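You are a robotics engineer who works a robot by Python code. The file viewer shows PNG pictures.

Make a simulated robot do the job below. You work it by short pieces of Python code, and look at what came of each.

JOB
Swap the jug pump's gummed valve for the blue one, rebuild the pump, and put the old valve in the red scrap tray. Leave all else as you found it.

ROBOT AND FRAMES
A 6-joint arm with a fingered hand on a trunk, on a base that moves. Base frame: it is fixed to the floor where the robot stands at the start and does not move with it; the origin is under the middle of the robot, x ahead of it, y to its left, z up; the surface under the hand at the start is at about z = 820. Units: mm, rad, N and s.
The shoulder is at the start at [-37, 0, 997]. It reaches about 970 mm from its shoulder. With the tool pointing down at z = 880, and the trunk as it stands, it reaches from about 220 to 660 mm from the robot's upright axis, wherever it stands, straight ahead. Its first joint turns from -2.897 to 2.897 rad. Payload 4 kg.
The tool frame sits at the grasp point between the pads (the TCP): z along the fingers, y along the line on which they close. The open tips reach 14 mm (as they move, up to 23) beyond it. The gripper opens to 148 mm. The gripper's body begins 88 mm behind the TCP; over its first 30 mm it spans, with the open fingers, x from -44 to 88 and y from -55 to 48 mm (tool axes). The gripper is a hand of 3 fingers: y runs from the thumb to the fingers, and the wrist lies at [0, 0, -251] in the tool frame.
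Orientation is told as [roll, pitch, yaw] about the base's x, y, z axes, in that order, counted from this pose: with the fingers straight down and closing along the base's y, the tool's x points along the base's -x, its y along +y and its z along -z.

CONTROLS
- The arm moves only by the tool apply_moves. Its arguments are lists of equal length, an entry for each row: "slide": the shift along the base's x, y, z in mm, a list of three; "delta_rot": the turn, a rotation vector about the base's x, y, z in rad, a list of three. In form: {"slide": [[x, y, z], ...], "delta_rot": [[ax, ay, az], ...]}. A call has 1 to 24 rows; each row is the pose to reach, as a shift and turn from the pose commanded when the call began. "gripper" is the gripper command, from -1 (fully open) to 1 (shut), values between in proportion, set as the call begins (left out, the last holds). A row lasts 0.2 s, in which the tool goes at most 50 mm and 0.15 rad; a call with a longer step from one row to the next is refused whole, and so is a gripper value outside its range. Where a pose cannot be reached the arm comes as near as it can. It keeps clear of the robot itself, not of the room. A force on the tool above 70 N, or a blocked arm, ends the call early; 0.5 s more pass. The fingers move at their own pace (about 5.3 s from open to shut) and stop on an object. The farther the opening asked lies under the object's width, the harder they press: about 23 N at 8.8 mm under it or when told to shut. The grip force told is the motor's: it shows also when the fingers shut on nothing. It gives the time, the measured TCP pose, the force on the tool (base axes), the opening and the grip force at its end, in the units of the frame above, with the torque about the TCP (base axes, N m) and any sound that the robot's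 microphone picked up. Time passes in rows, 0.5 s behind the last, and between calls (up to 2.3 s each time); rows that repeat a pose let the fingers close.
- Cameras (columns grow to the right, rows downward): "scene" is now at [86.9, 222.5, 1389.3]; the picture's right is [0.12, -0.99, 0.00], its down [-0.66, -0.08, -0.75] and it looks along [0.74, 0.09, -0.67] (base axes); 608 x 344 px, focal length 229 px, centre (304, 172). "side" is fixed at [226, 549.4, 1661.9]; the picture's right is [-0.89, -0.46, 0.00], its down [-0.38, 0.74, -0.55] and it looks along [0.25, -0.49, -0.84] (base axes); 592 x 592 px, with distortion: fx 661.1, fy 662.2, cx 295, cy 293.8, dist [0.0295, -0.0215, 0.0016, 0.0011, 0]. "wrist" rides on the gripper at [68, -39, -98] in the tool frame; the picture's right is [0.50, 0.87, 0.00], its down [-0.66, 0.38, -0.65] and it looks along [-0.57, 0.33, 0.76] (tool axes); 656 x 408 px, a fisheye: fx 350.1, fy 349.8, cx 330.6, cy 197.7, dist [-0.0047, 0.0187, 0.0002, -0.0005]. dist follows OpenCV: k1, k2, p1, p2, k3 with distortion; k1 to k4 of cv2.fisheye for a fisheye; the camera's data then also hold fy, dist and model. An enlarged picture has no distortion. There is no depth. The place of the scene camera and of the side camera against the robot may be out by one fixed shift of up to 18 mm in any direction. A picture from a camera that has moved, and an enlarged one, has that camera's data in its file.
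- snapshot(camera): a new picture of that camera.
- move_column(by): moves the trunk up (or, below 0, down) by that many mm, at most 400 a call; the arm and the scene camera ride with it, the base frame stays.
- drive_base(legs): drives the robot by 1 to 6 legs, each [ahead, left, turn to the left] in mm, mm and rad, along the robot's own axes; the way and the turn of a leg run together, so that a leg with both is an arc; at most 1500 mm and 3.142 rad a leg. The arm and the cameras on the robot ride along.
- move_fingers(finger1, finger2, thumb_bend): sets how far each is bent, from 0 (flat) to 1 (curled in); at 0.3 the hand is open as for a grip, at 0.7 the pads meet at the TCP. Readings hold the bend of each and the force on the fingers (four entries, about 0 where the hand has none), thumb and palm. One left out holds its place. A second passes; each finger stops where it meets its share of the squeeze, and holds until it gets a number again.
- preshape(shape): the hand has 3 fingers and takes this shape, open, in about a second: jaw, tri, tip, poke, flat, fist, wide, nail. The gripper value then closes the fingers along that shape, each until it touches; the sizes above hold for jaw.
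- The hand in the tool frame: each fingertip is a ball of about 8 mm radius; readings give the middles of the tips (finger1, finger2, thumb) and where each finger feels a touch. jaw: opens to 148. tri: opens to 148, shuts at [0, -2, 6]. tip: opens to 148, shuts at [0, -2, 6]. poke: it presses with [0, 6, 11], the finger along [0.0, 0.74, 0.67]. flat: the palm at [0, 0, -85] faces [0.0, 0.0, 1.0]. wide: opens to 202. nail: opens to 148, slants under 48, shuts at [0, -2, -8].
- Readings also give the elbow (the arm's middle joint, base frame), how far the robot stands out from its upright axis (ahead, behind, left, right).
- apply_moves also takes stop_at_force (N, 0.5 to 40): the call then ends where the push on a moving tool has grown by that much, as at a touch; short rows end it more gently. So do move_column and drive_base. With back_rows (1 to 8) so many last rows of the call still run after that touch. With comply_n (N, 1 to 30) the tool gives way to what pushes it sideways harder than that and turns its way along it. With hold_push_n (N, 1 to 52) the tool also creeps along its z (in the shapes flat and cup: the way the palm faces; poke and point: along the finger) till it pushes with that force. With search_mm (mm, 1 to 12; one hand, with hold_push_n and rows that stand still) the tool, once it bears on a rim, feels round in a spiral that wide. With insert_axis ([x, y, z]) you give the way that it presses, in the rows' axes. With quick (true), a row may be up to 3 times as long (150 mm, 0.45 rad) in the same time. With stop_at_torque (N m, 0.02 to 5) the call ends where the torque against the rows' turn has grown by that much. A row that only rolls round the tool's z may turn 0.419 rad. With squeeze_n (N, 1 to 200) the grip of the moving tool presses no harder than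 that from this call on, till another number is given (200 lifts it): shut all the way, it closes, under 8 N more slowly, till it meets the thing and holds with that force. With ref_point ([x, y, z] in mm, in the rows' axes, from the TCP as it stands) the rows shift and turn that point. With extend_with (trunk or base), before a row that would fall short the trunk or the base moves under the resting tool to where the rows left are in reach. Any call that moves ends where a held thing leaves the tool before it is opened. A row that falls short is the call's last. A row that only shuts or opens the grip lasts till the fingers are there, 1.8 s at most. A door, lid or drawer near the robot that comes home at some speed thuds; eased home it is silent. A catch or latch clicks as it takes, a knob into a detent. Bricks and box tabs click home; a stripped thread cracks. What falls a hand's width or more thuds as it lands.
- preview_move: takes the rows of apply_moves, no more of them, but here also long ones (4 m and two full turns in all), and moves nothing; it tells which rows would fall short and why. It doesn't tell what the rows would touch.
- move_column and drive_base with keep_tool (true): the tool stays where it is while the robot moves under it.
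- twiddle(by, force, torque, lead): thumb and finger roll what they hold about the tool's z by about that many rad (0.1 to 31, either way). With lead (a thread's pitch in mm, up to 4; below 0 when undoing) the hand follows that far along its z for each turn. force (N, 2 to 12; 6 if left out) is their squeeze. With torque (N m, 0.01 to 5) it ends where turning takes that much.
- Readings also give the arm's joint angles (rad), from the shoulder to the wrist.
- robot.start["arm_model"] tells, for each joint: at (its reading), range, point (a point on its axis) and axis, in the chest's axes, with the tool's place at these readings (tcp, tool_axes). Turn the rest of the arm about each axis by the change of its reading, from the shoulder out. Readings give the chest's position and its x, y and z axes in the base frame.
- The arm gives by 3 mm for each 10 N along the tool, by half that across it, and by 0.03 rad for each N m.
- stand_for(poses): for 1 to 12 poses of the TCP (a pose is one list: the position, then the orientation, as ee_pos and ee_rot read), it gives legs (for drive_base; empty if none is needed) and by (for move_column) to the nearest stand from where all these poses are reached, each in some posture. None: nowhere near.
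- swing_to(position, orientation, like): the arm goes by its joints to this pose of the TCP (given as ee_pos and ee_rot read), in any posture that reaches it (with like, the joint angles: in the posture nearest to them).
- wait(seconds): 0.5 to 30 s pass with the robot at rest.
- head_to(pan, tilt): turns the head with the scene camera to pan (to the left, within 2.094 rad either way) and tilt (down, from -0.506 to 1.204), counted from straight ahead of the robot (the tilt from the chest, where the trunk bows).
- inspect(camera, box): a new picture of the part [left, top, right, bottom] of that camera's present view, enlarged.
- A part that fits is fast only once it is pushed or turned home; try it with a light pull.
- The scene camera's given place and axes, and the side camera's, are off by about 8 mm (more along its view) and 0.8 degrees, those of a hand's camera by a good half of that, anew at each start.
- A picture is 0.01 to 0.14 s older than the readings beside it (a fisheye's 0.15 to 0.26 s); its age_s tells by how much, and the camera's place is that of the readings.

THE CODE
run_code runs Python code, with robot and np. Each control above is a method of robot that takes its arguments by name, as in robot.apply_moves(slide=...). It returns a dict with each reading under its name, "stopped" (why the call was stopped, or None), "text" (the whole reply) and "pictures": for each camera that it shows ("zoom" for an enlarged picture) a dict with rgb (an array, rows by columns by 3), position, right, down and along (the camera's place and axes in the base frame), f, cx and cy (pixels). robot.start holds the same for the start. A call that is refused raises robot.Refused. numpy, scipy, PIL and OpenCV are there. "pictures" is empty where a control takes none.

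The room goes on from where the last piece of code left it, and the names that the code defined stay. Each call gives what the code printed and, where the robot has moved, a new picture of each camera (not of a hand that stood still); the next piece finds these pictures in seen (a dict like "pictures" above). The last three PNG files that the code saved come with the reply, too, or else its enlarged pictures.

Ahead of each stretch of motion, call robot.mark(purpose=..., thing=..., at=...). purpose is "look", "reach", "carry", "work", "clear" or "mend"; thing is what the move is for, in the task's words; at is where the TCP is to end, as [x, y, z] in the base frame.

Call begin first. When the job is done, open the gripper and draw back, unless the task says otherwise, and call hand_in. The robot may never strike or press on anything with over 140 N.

Request:
begin()

```text
The code runs in /workdir/runs/start0.
t: 0.0
ee_pos: [374.9, -248.5, 1062.8]
ee_rot: [0.001, -0.001, 0.0]
ft_force: [0.4, -0.1, -0.4]
ft_torque: [0.04, 0.01, -0.02]
grip_width: 148.1
grasp_force: 0.1
shape: jaw
bend: [0.3, 0.3, 0.3]
finger forces: [0.0, 0.0, 0.0, 0.1, 0.1, 0.1]
fingertips: [[70.9, 40.7, 5.8], [-71.2, 40.8, 6.1], [-0.9, -81.5, 5.6]]
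joint angles: [0.627, 0.101, 0.0, 1.513, 0.119, 1.367, -2.211]
elbow: [96.4, -45.2, 1347.8]
trunk travel left (down, up): [-146.0, 171.0]
robot x, y, heading: [-2.1, 0.6, 0.001]
stands out: [458.0, 316.0, 330.0, 339.0]
chest position: [-67.1, -0.5, 1002.1]
chest axes: [[0.9803, 0.0, -0.1975], [0.0, 1.0, 0.0], [0.1975, 0.0, 0.9803]]
head pan, tilt: [0.119, 0.73]
at 0 s; pictures: scene, wrist, side
```

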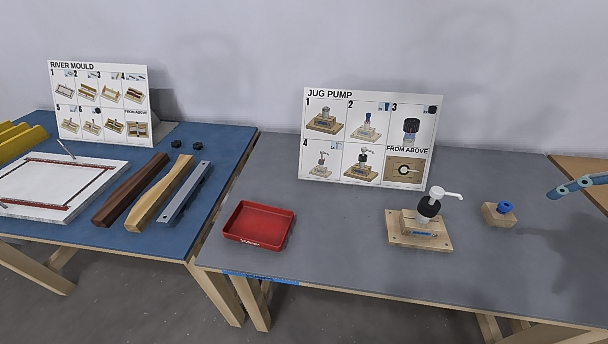

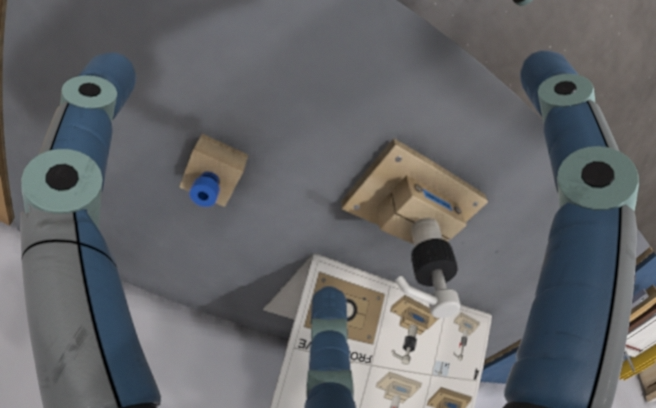

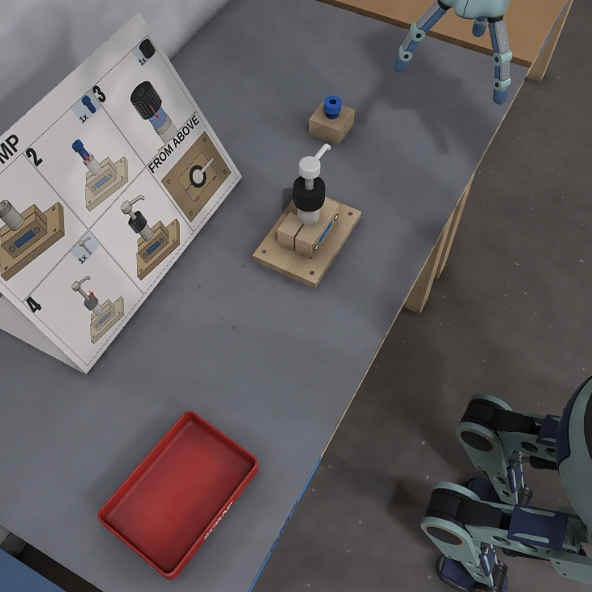

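```python
from PIL import Image
import cv2
def save(p,name): Image.fromarray(p['rgb']).save(name)
r=robot.inspect(camera='scene',box=[295,80,450,195]); z1=r['pictures']['zoom']; save(z1,'a.png'); print(z1['rgb'].shape, r['text'])
r=robot.inspect(camera='scene',box=[380,175,530,260]); z2=r['pictures']['zoom']; save(z2,'b.png')
r=robot.inspect(camera='side',box=[240,80,380,300]); z3=r['pictures']['zoom']; save(z3,'c.png')
print(robot.start.keys()); print(robot.start['arm_model'])
print({k:v for k,v in z3.items() if k!='rgb'})
```

```text
(344, 608, 3) 2.99 times; it has an f, cx and cy of its own
dict_keys(['stopped', 'text', 't', 'ee_pos', 'ee_rot', 'ft_force', 'ft_torque', 'grip_width', 'grasp_force', 'shape', 'bend', 'finger forces', 'fingertips', 'joint angles', 'elbow', 'trunk travel left (down, up)', 'robot x, y, heading', 'stands out', 'chest position', 'chest axes', 'head pan, tilt', 'pictures', 'arm_model'])
{'at': [0.62622, 0.1014, 0.0, 1.51268, 0.11868, 1.36677, -2.21186], 'range': [[-2.86234, 2.86234], [-1.46608, 2.05949], [0.0, 0.0], [0.03491, 2.56563], [-2.86234, 2.86234], [-2.00713, 2.00713], [-3.00197, 3.00197]], 'point': [[30.0, 0.0, -167.5], [30.0, 0.0, 0.0], [39.2, -6.7, 111.7], [91.4, -44.4, 368.6], [182.2, -110.1, 401.8], [372.5, -247.7, 391.6], [386.3, -247.7, 323.0]], 'axis': [[0.0, 0.0, -1.0], [0.5861, 0.8102, 0.0], [0.0, 0.0, 0.0], [0.5861, 0.8102, 0.0], [0.8095, -0.5856, -0.0434], [0.5861, 0.8015, 0.1183], [0.1978, 0.0, -0.9802]], 'slides': [False, False, False, False, False, False, False], 'tcp': [422.1, -247.7, 145.9], 'tool_axes': [[-0.9802, -0.0001, -0.1978], [-0.0001, 1.0, 0.0], [0.1978, 0.0, -0.9802]]}
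{'position': array([ 226. ,  549.4, 1661.9]), 'right': array([-0.888 , -0.4599,  0.    ]), 'down': array([-0.3844,  0.7421, -0.5491]), 'along': array([ 0.2526, -0.4876, -0.8357]), 'f': 1784.0, 'cx': 255.6, 'cy': 575.2, 'age_s': 0.043}
at 0 s; pictures: a.png, b.png, c.png
```

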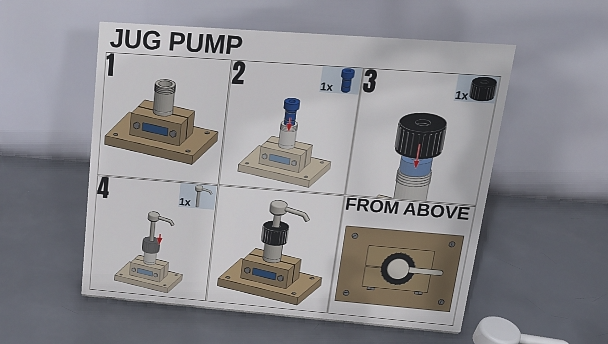

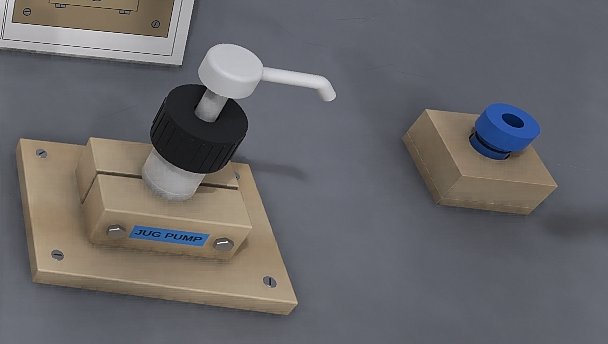

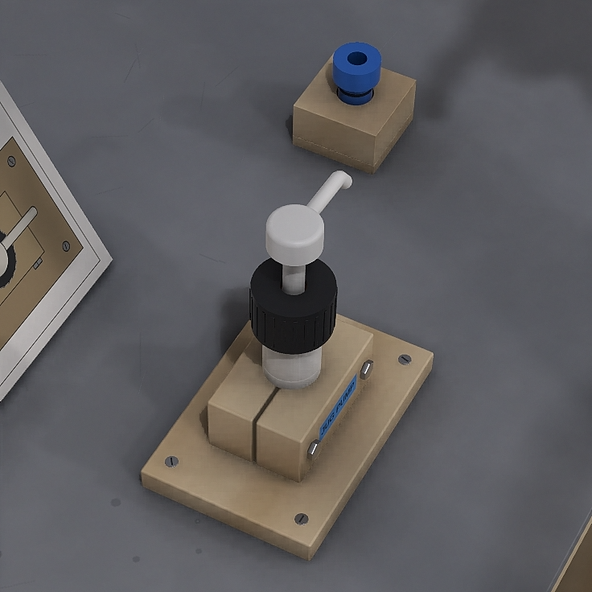

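```python
r=robot.inspect(camera='side',box=[60,25,200,165]); save(r['pictures']['zoom'],'a.png')
r=robot.inspect(camera='side',box=[50,190,200,350]); save(r['pictures']['zoom'],'b.png')
r=robot.inspect(camera='scene',box=[345,98,445,150]); save(r['pictures']['zoom'],'c.png')
```

```text
at 0 s; pictures: a.png, b.png, c.png
```

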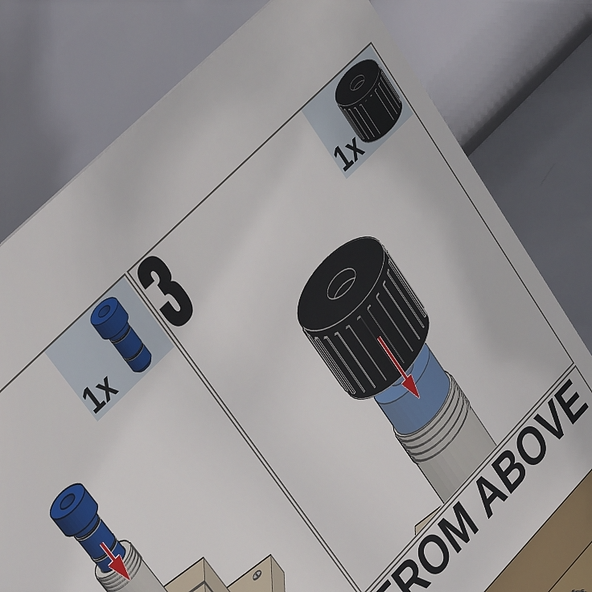

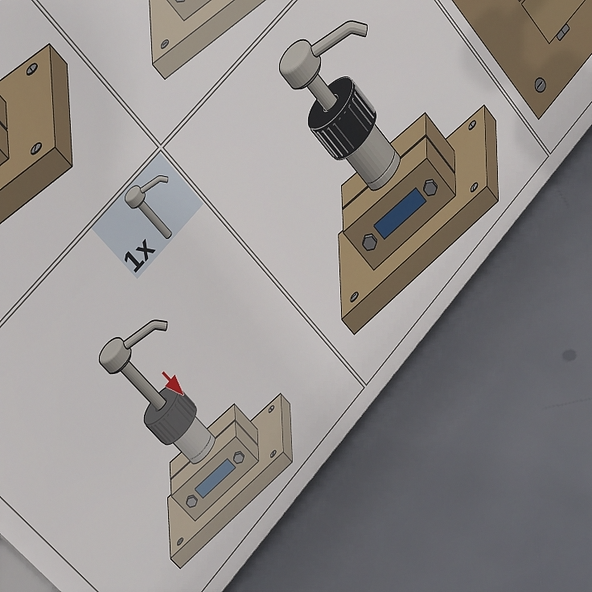

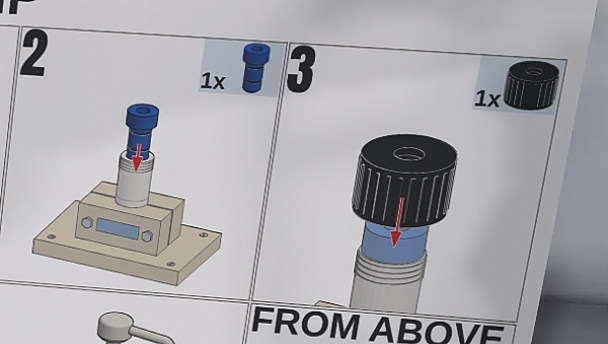

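```python
P0=robot.start['pictures']
for k,p in P0.items(): print(k,{a:b for a,b in p.items() if a!='rgb'})
def zoom(cam,box,name=None,scale=1):
    p=robot.inspect(camera=cam,box=box)['pictures']['zoom']
    if name:
        im=Image.fromarray(p['rgb'])
        if scale!=1: im=im.resize((im.width*scale,im.height*scale),Image.BICUBIC)
        im.save(name)
    return p
zs=zoom('scene',[380,180,481,237],'a.png',2)
zd=zoom('side',[262,135,361,234],'b.png',2)
zw=zoom('wrist',[370,200,490,330],'c.png',2)
for p in (zs,zd,zw): print({a:b for a,b in p.items() if a!='rgb'},p['rgb'].shape)
```

```text
scene {'position': array([  86.9,  222.5, 1389.3]), 'right': array([ 0.1191, -0.9929,  0.    ]), 'down': array([-0.6618, -0.0794, -0.7454]), 'along': array([ 0.7401,  0.0888, -0.6666]), 'f': 229.4, 'cx': 304.0, 'cy': 172.0, 'age_s': 0.051}
wrist {'position': array([ 307.3, -287.4, 1159.8]), 'right': array([-0.5001,  0.866 , -0.    ]), 'down': array([0.6548, 0.3781, 0.6545]), 'along': array([ 0.5668,  0.3272, -0.7561]), 'f': 350.1, 'cx': 330.6, 'cy': 197.7, 'fy': 349.8, 'dist': array([-0.0047,  0.0187,  0.0002, -0.0005]), 'model': 'fisheye', 'age_s': 0.241}
side {'position': array([ 226. ,  549.4, 1661.9]), 'right': array([-0.888 , -0.4599,  0.    ]), 'down': array([-0.3844,  0.7421, -0.5491]), 'along': array([ 0.2526, -0.4876, -0.8357]), 'f': 661.1, 'cx': 295.0, 'cy': 293.8, 'fy': 662.2, 'dist': array([ 0.0295, -0.0215,  0.0016,  0.0011,  0.    ]), 'model': 'radial', 'age_s': 0.043}
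{'position': array([  86.9,  222.5, 1389.3]), 'right': array([ 0.1191, -0.9929,  0.    ]), 'down': array([-0.6618, -0.0794, -0.7454]), 'along': array([ 0.7401,  0.0888, -0.6666]), 'f': 1381.1, 'cx': -457.5, 'cy': -47.7, 'age_s': 0.051} (344, 608, 3)
{'position': array([ 226. ,  549.4, 1661.9]), 'right': array([-0.888 , -0.4599,  0.    ]), 'down': array([-0.3844,  0.7421, -0.5491]), 'along': array([ 0.2526, -0.4876, -0.8357]), 'f': 3952.6, 'cx': 197.4, 'cy': 948.1, 'age_s': 0.043} (592, 592, 3)
{'position': array([ 307.3, -287.4, 1159.8]), 'right': array([-0.5001,  0.866 , -0.    ]), 'down': array([0.6548, 0.3781, 0.6545]), 'along': array([ 0.5668,  0.3272, -0.7561]), 'f': 1552.1, 'cx': -160.7, 'cy': -10.5, 'age_s': 0.241} (656, 656, 3)
at 0 s; pictures: a.png, b.png, c.png
```

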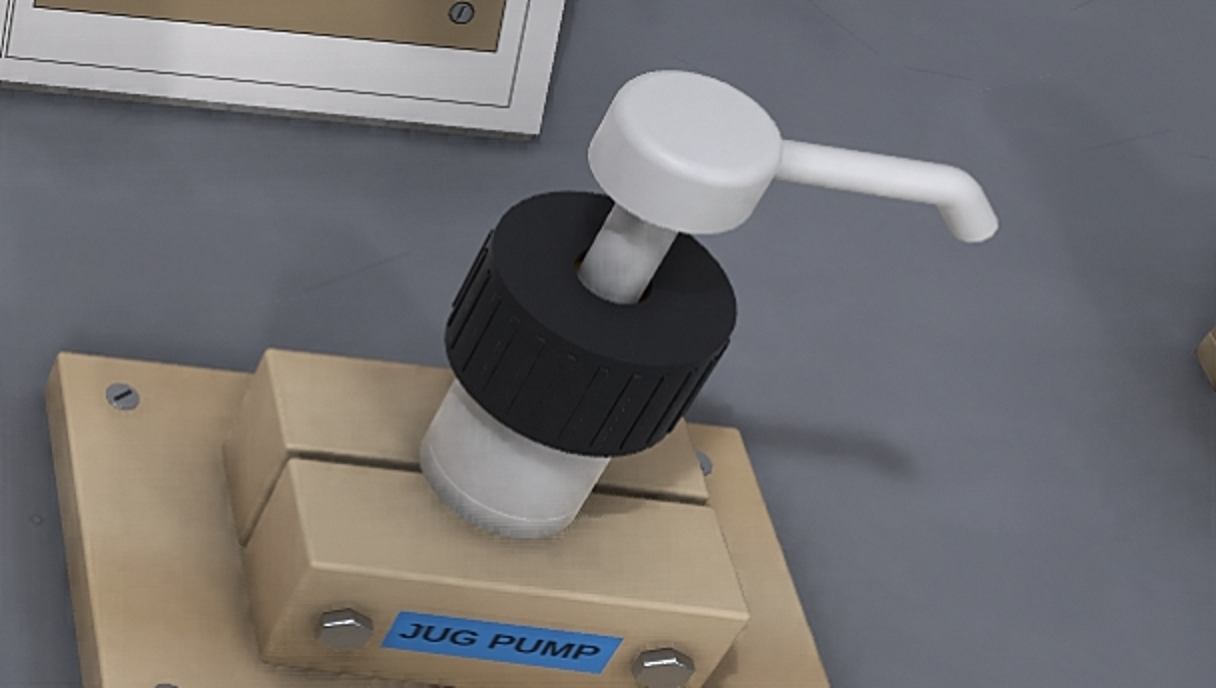

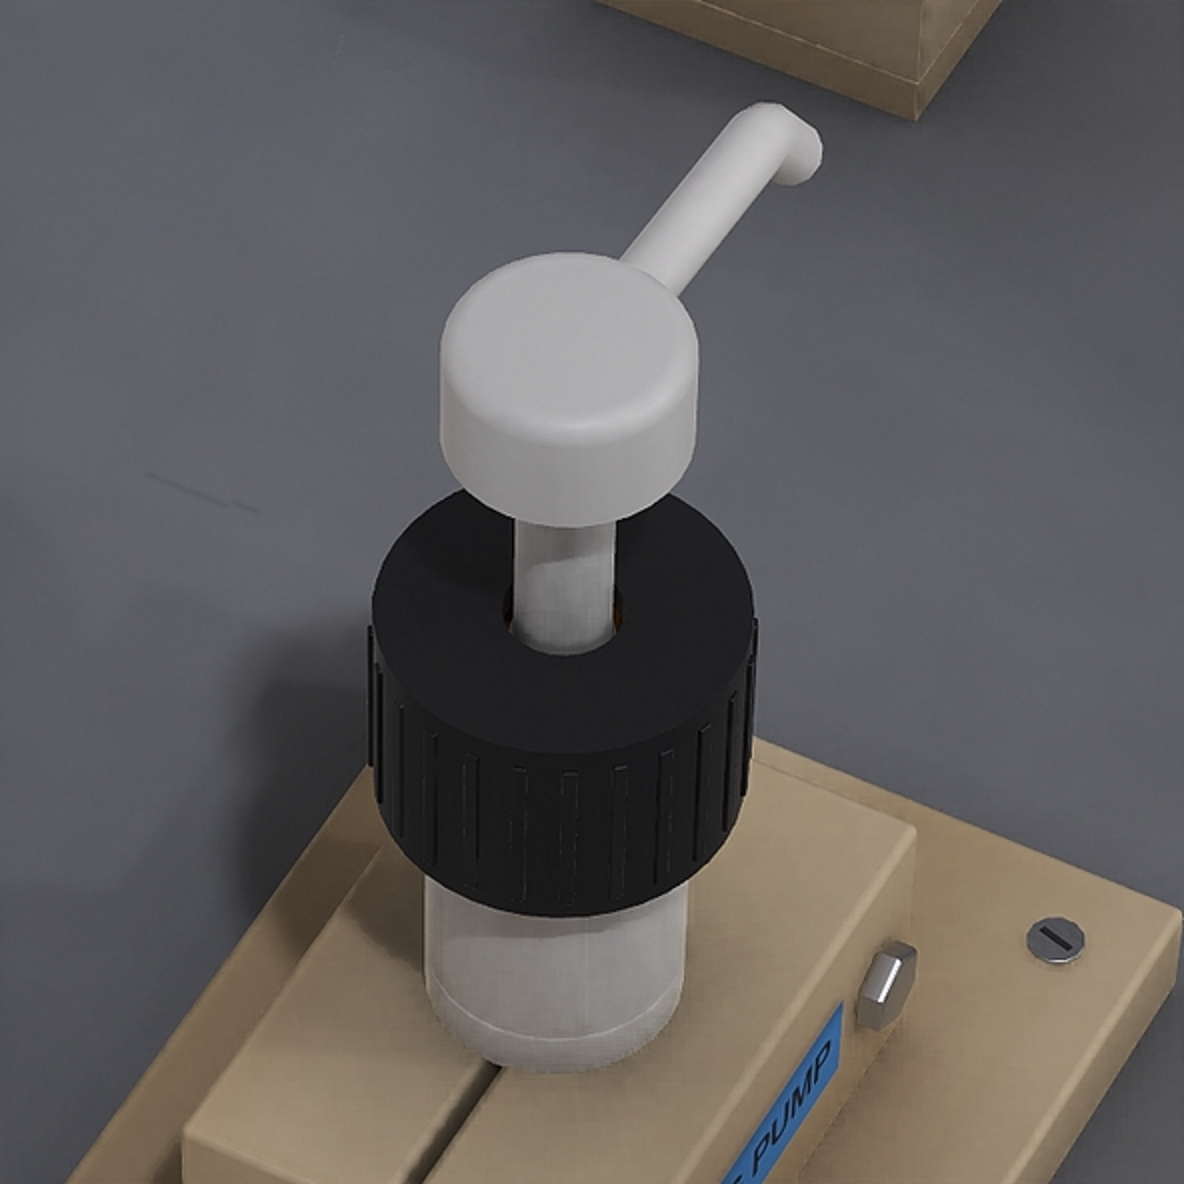

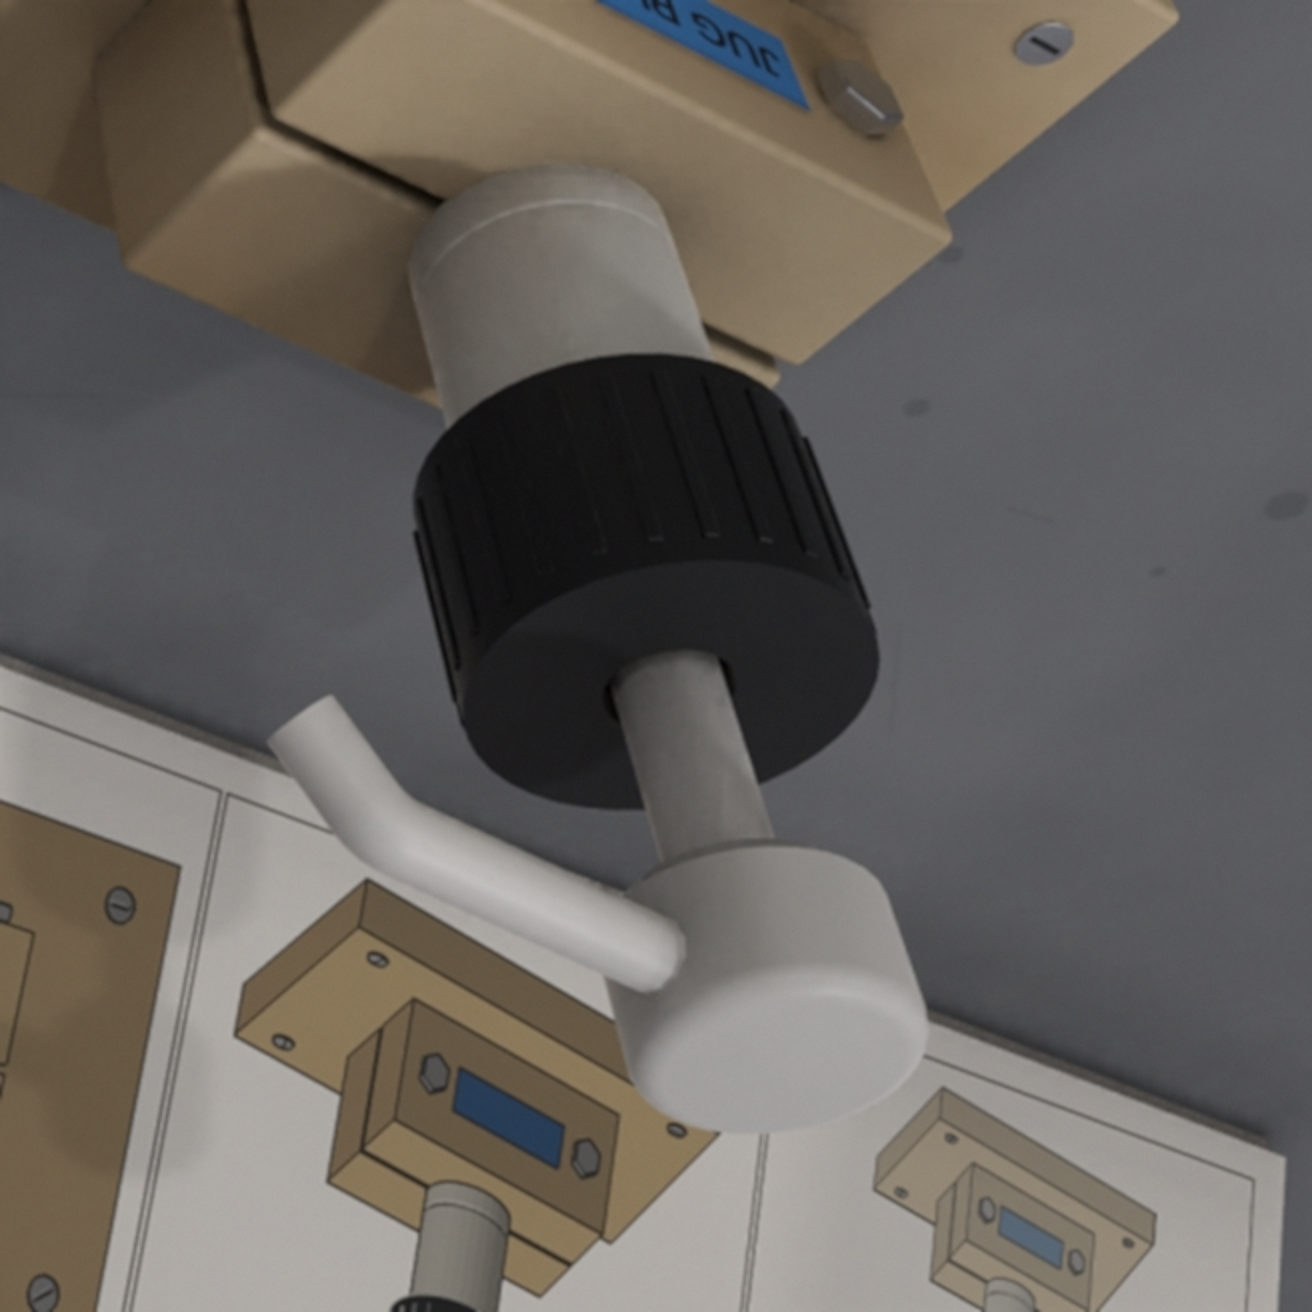

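```python
def ray(p,u,v,s=1):
    # pixel in picture enlarged s times
    u=(u+0.5)/s-0.5; v=(v+0.5)/s-0.5
    x=(u-p['cx'])/p['f']; y=(v-p['cy'])/p.get('fy',p['f'])
    if p.get('model')=='fisheye':
        K=np.array([[p['f'],0,p['cx']],[0,p['fy'],p['cy']],[0,0,1]])
        x,y=cv2.fisheye.undistortPoints(np.array([[[u,v]]],float),K,np.array(p['dist'],float))[0,0]
    elif p.get('model')=='radial':
        K=np.array([[p['f'],0,p['cx']],[0,p['fy'],p['cy']],[0,0,1]])
        x,y=cv2.undistortPoints(np.array([[[u,v]]],float),K,np.array(p['dist'],float))[0,0]
    d=x*p['right']+y*p['down']+p['along']
    return np.array(p['position'],float),d/np.linalg.norm(d)
def tri(rays):
    A=np.zeros((3,3));b=np.zeros(3)
    for o,d in rays:
        M=np.eye(3)-np.outer(d,d);A+=M;b+=M@o
    X=np.linalg.solve(A,b)
    return X,[round(float(np.linalg.norm(np.cross(X-o,d))),1) for o,d in rays]
def onz(r,z):
    o,d=r; return o+d*(z-o[2])/d[2]
np.set_printoptions(precision=3,suppress=True,linewidth=160)
print('head top',tri([ray(zs,697,125,2),ray(zd,570,343,2),ray(zw,780,1050,2)]))
print('collar top',tri([ray(zs,614,278,2),ray(zd,563,608,2),ray(zw,670,685,2)]))
print('spout tip',tri([ray(zs,978,228,2),ray(zd,795,158,2),ray(zw,300,716,2)]))
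zs2=zoom('scene',[372,200,473,257],'a.png',2)
zd2=zoom('side',[248,180,366,298],'b.png',2)
zw2=zoom('wrist',[335,125,495,255],'c.png',2)
```

```text
head top (array([505.201, -46.027, 991.07 ]), [5.0, 5.6, 2.9])
collar top (array([505.205, -46.318, 945.513]), [5.3, 5.8, 2.8])
spout tip (array([ 503.067, -105.123,  971.65 ]), [6.4, 6.2, 2.6])
at 0 s; pictures: a.png, b.png, c.png
```

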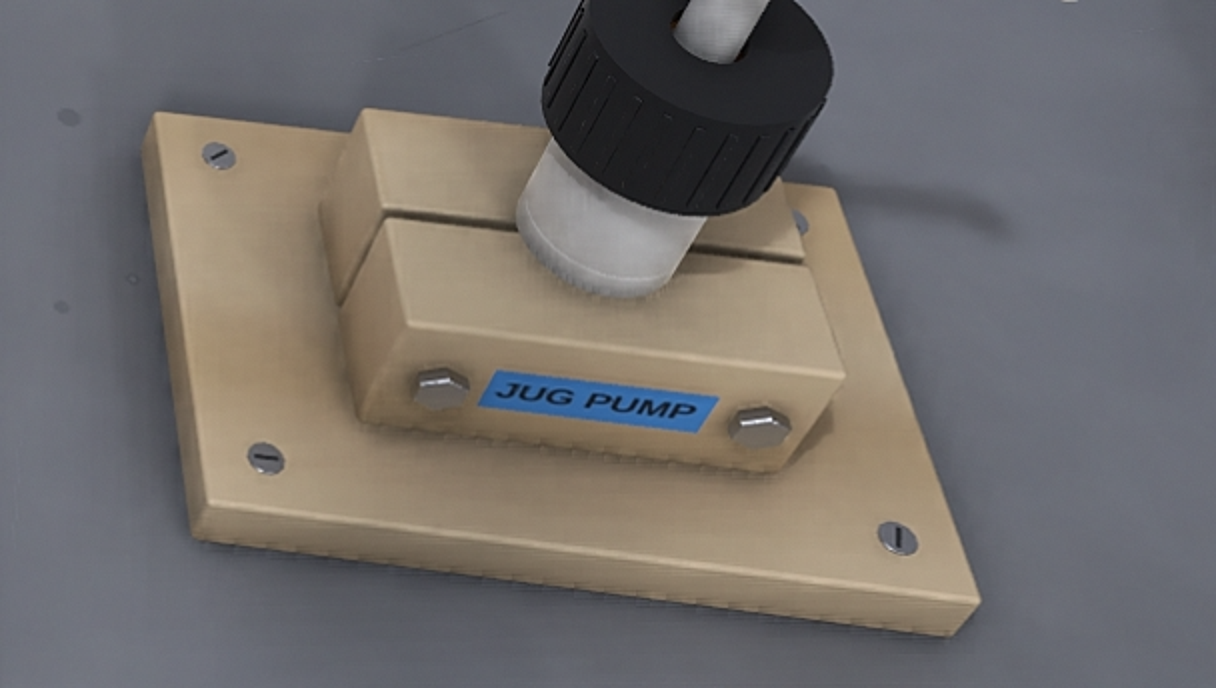

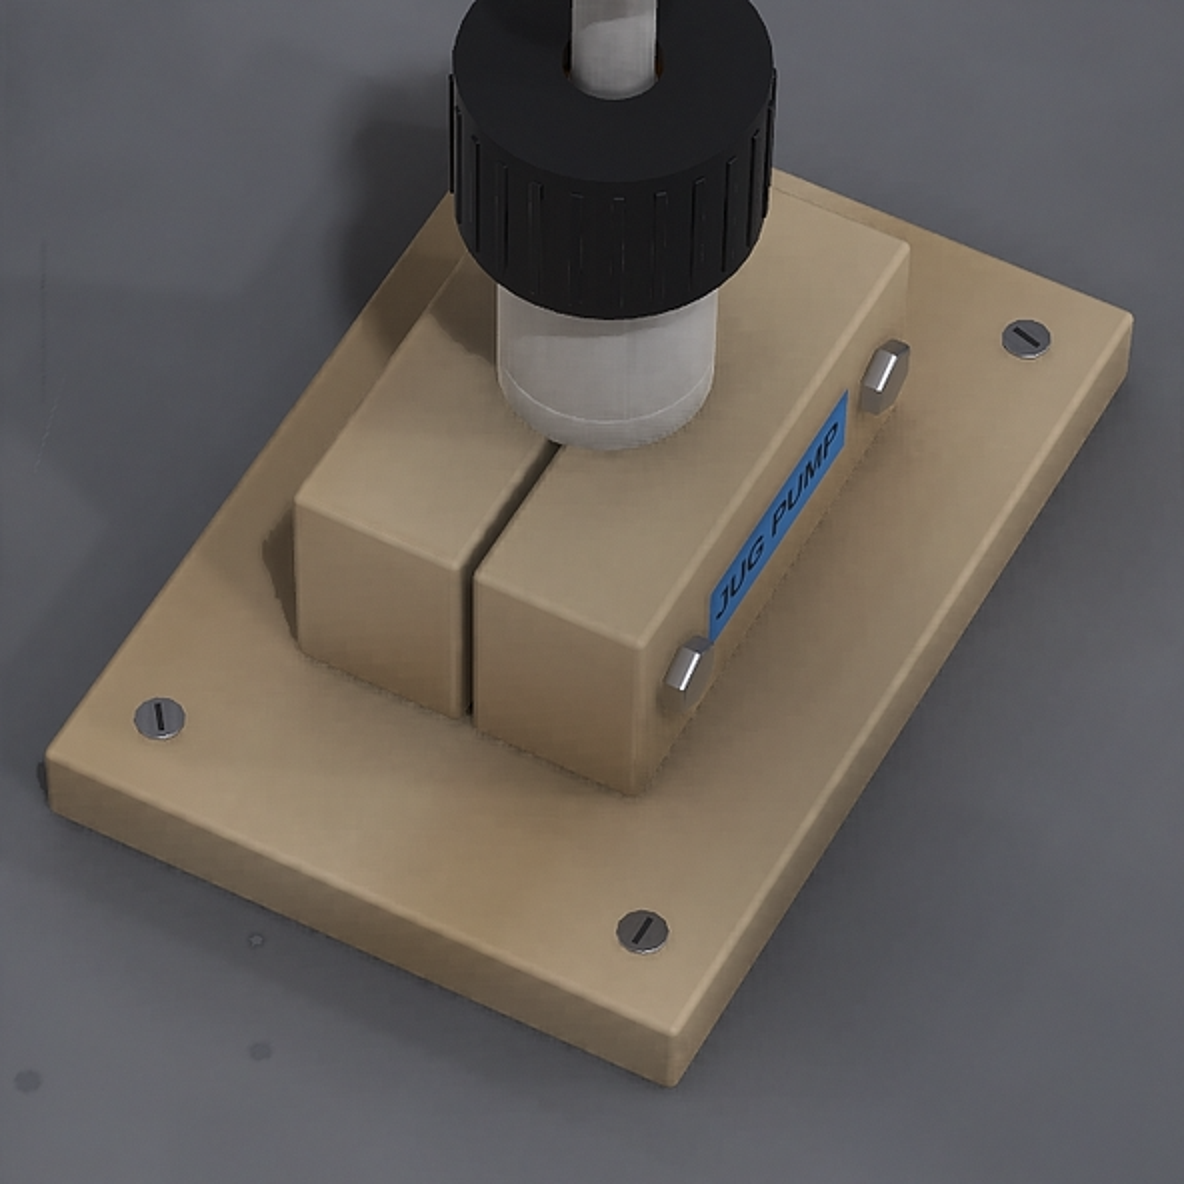

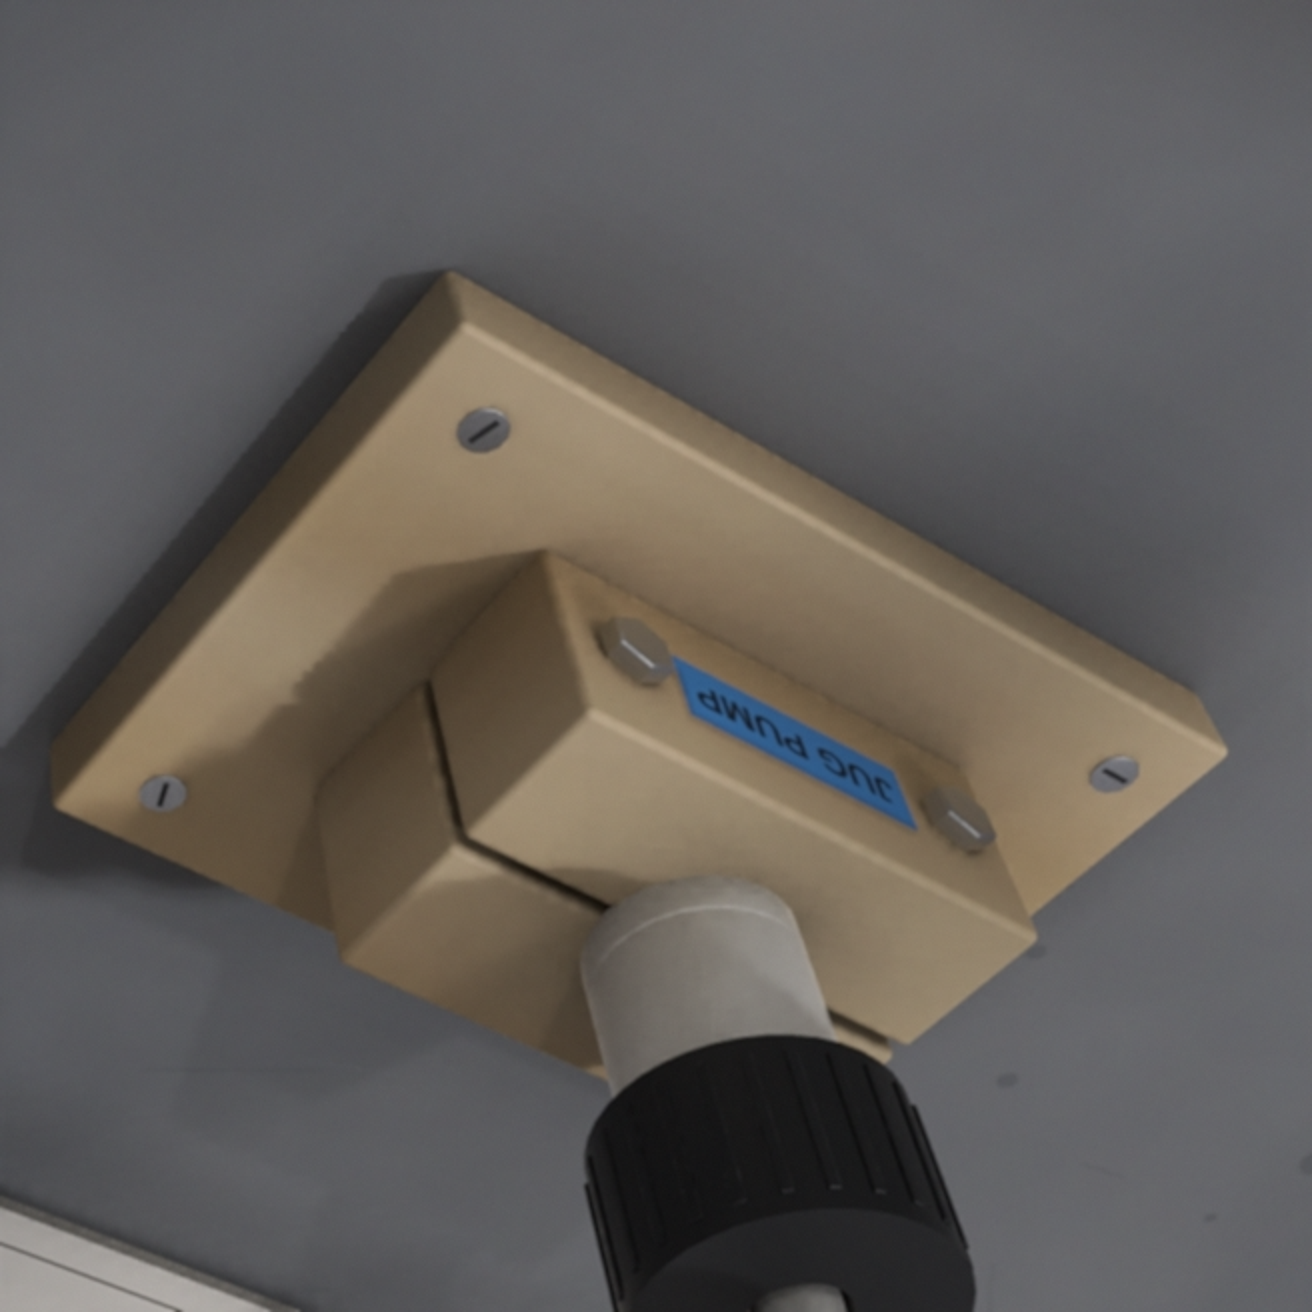

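```python
zs3=zoom('scene',[450,183,551,240],'a.png',2)
zd3=zoom('side',[283,70,382,169],'b.png',2)
zw3=zoom('wrist',[165,120,265,220],'c.png',2)
```

```text
at 0 s; pictures: a.png, b.png, c.png
```

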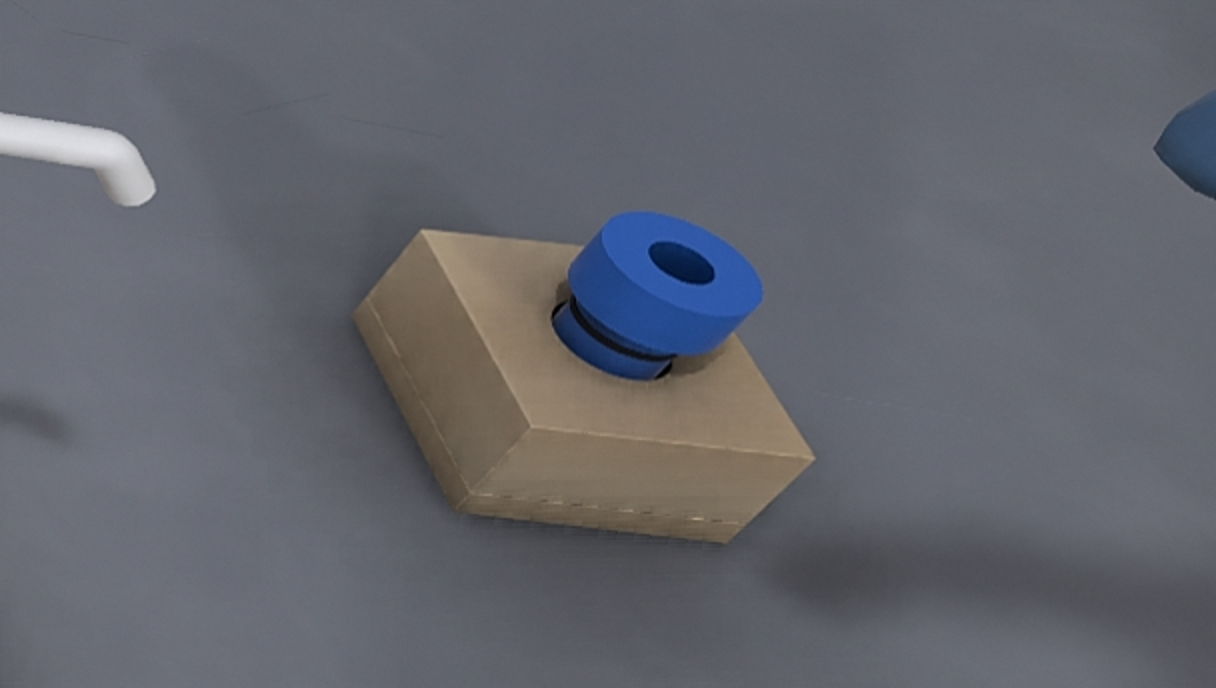

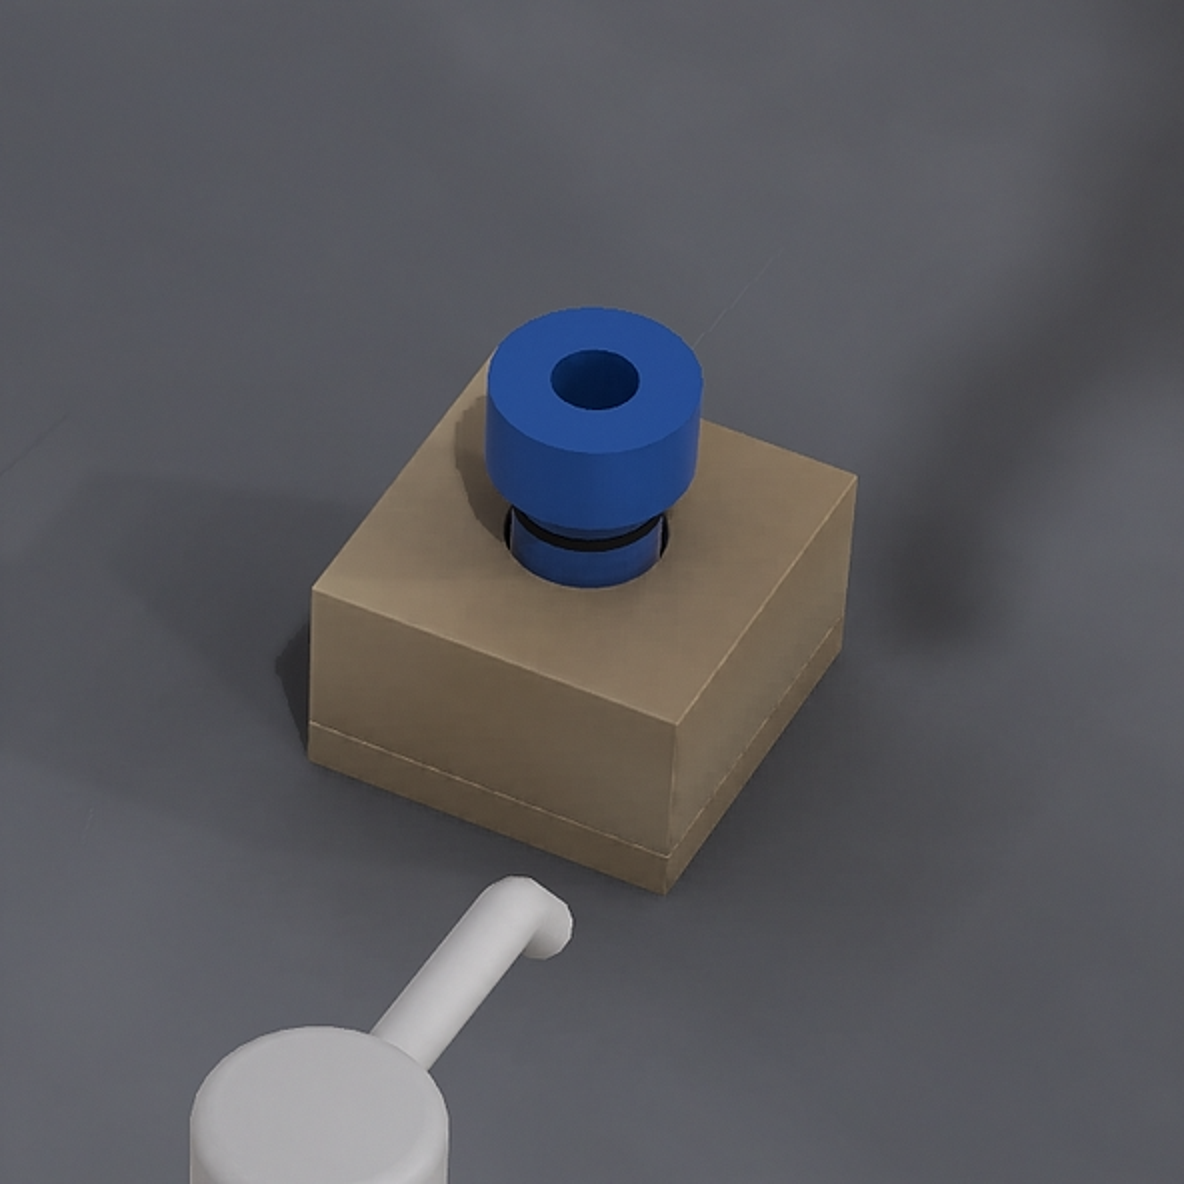

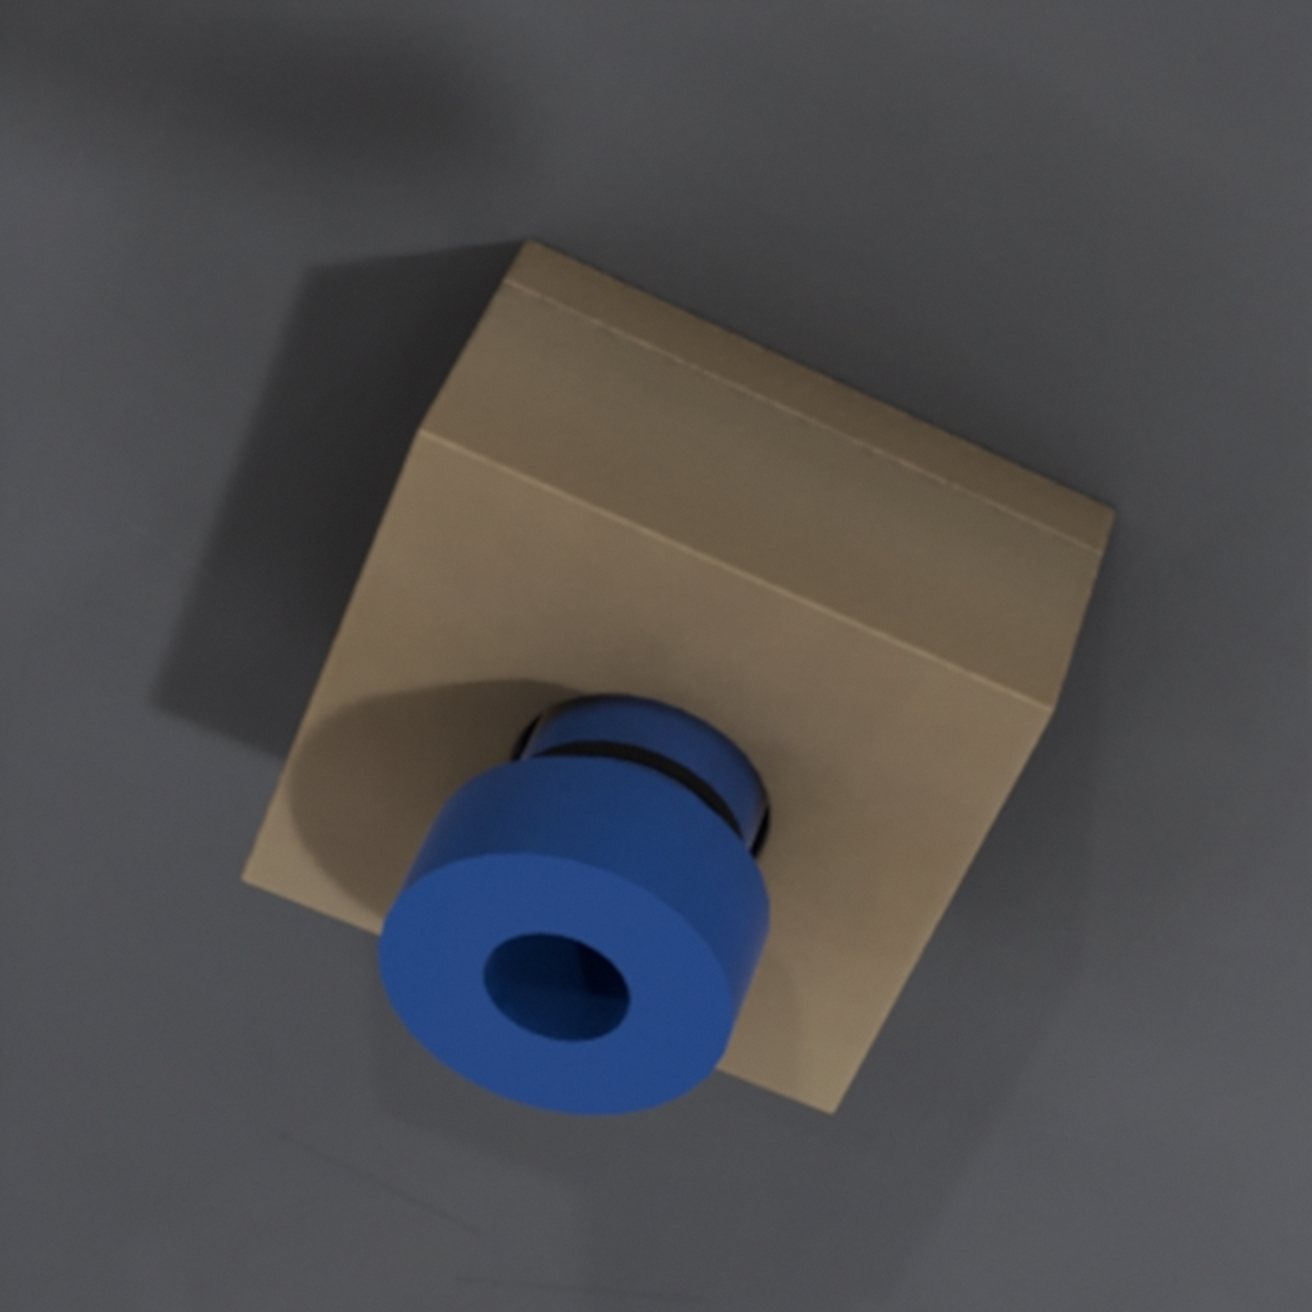

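```python
zd4=zoom('side',[385,0,525,140],'a.png',2)
zs4=zoom('scene',[507,160,608,217],'b.png',2)
zs5=zoom('scene',[205,190,315,260],'c.png',2)
```

```text
at 0 s; pictures: a.png, b.png, c.png
```

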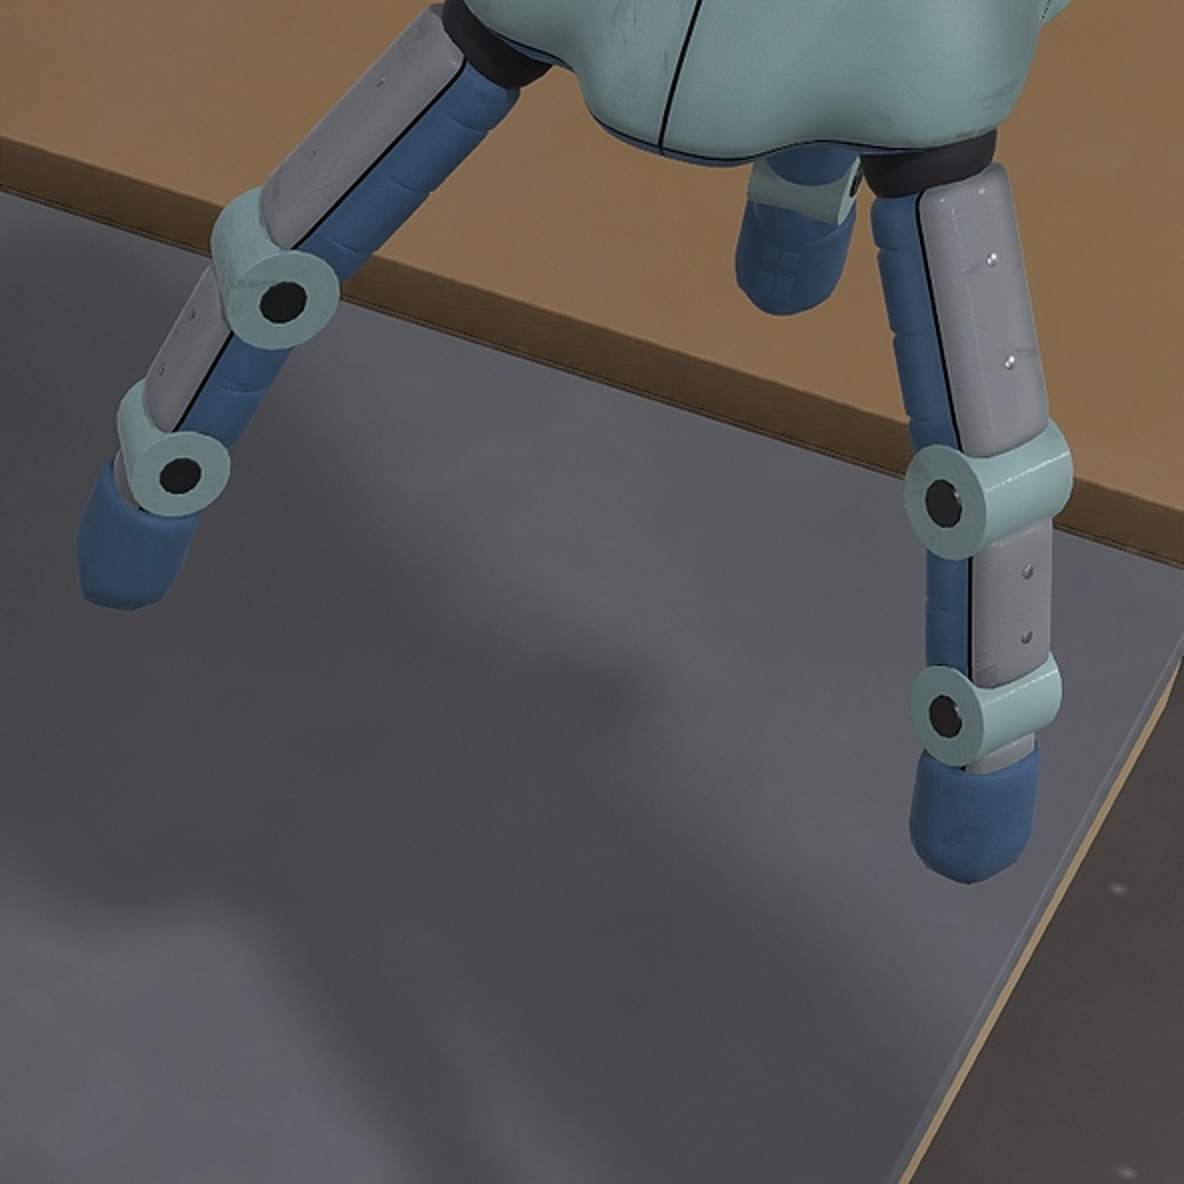

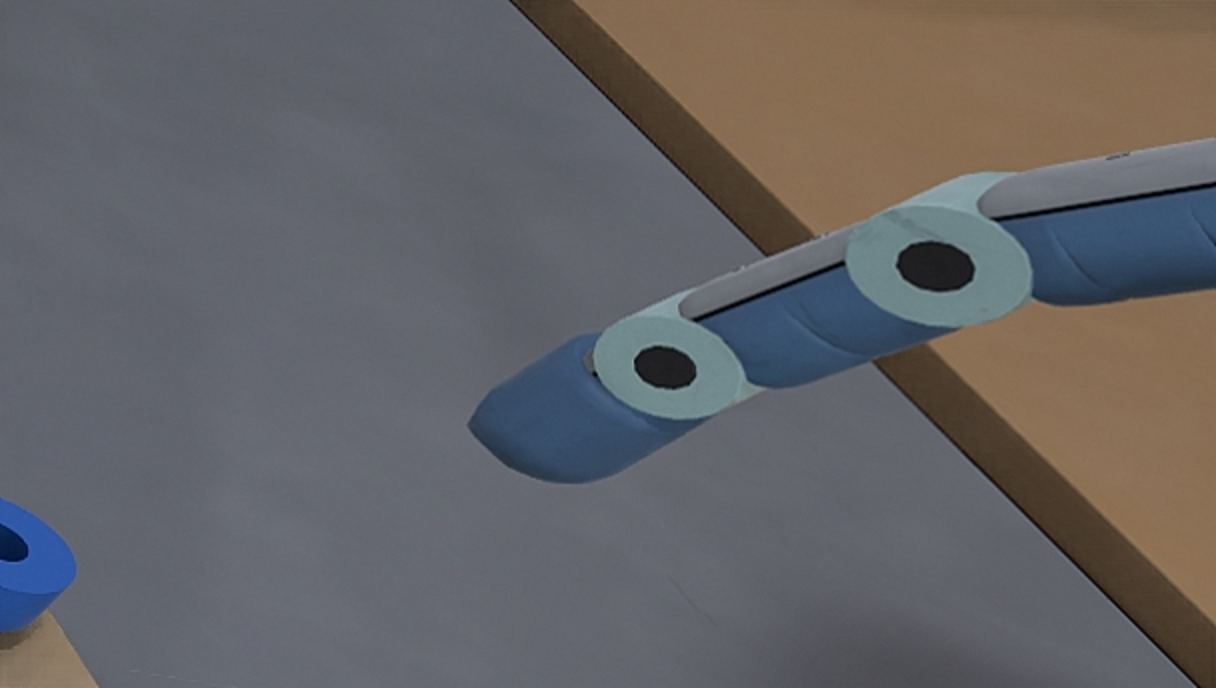

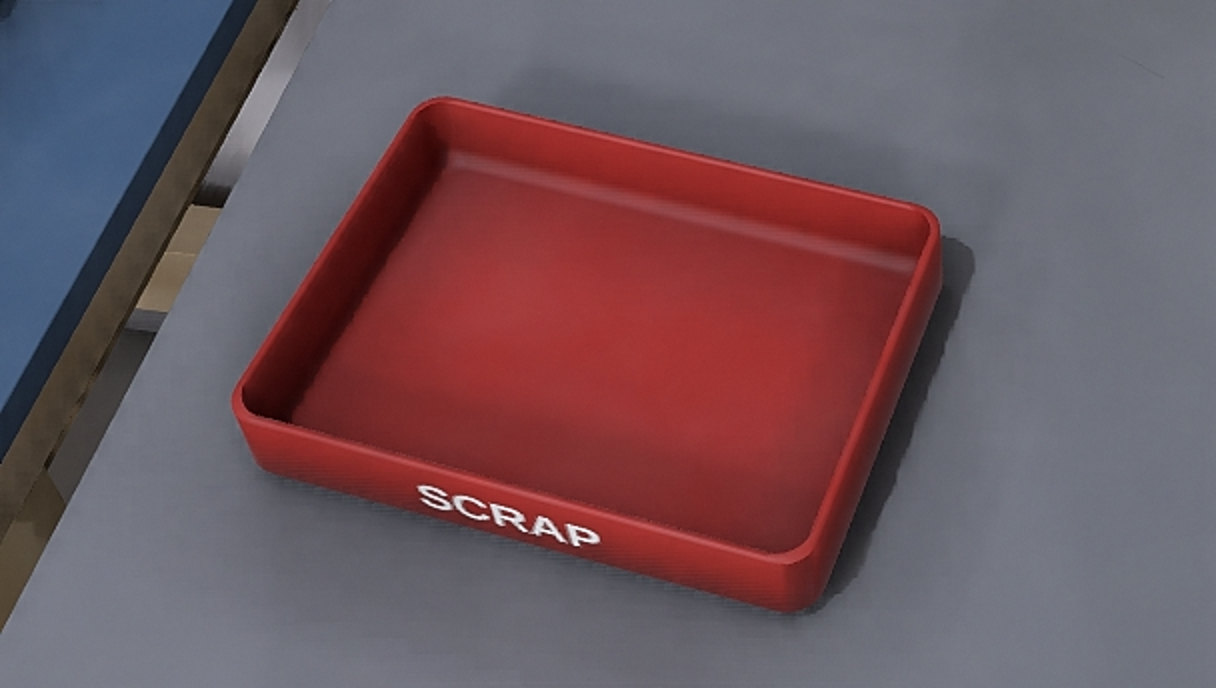

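```python
_=zoom('side',[55,228,135,345],'a.png',2)
_=zoom('scene',[295,135,396,192],'b.png',2)
w0=robot.snapshot(camera='wrist')['pictures']['wrist']
Image.fromarray(w0['rgb']).resize((1312,816),Image.BICUBIC).save('c.png')
```

```text
at 0 s; pictures: a.png, b.png, c.png
```

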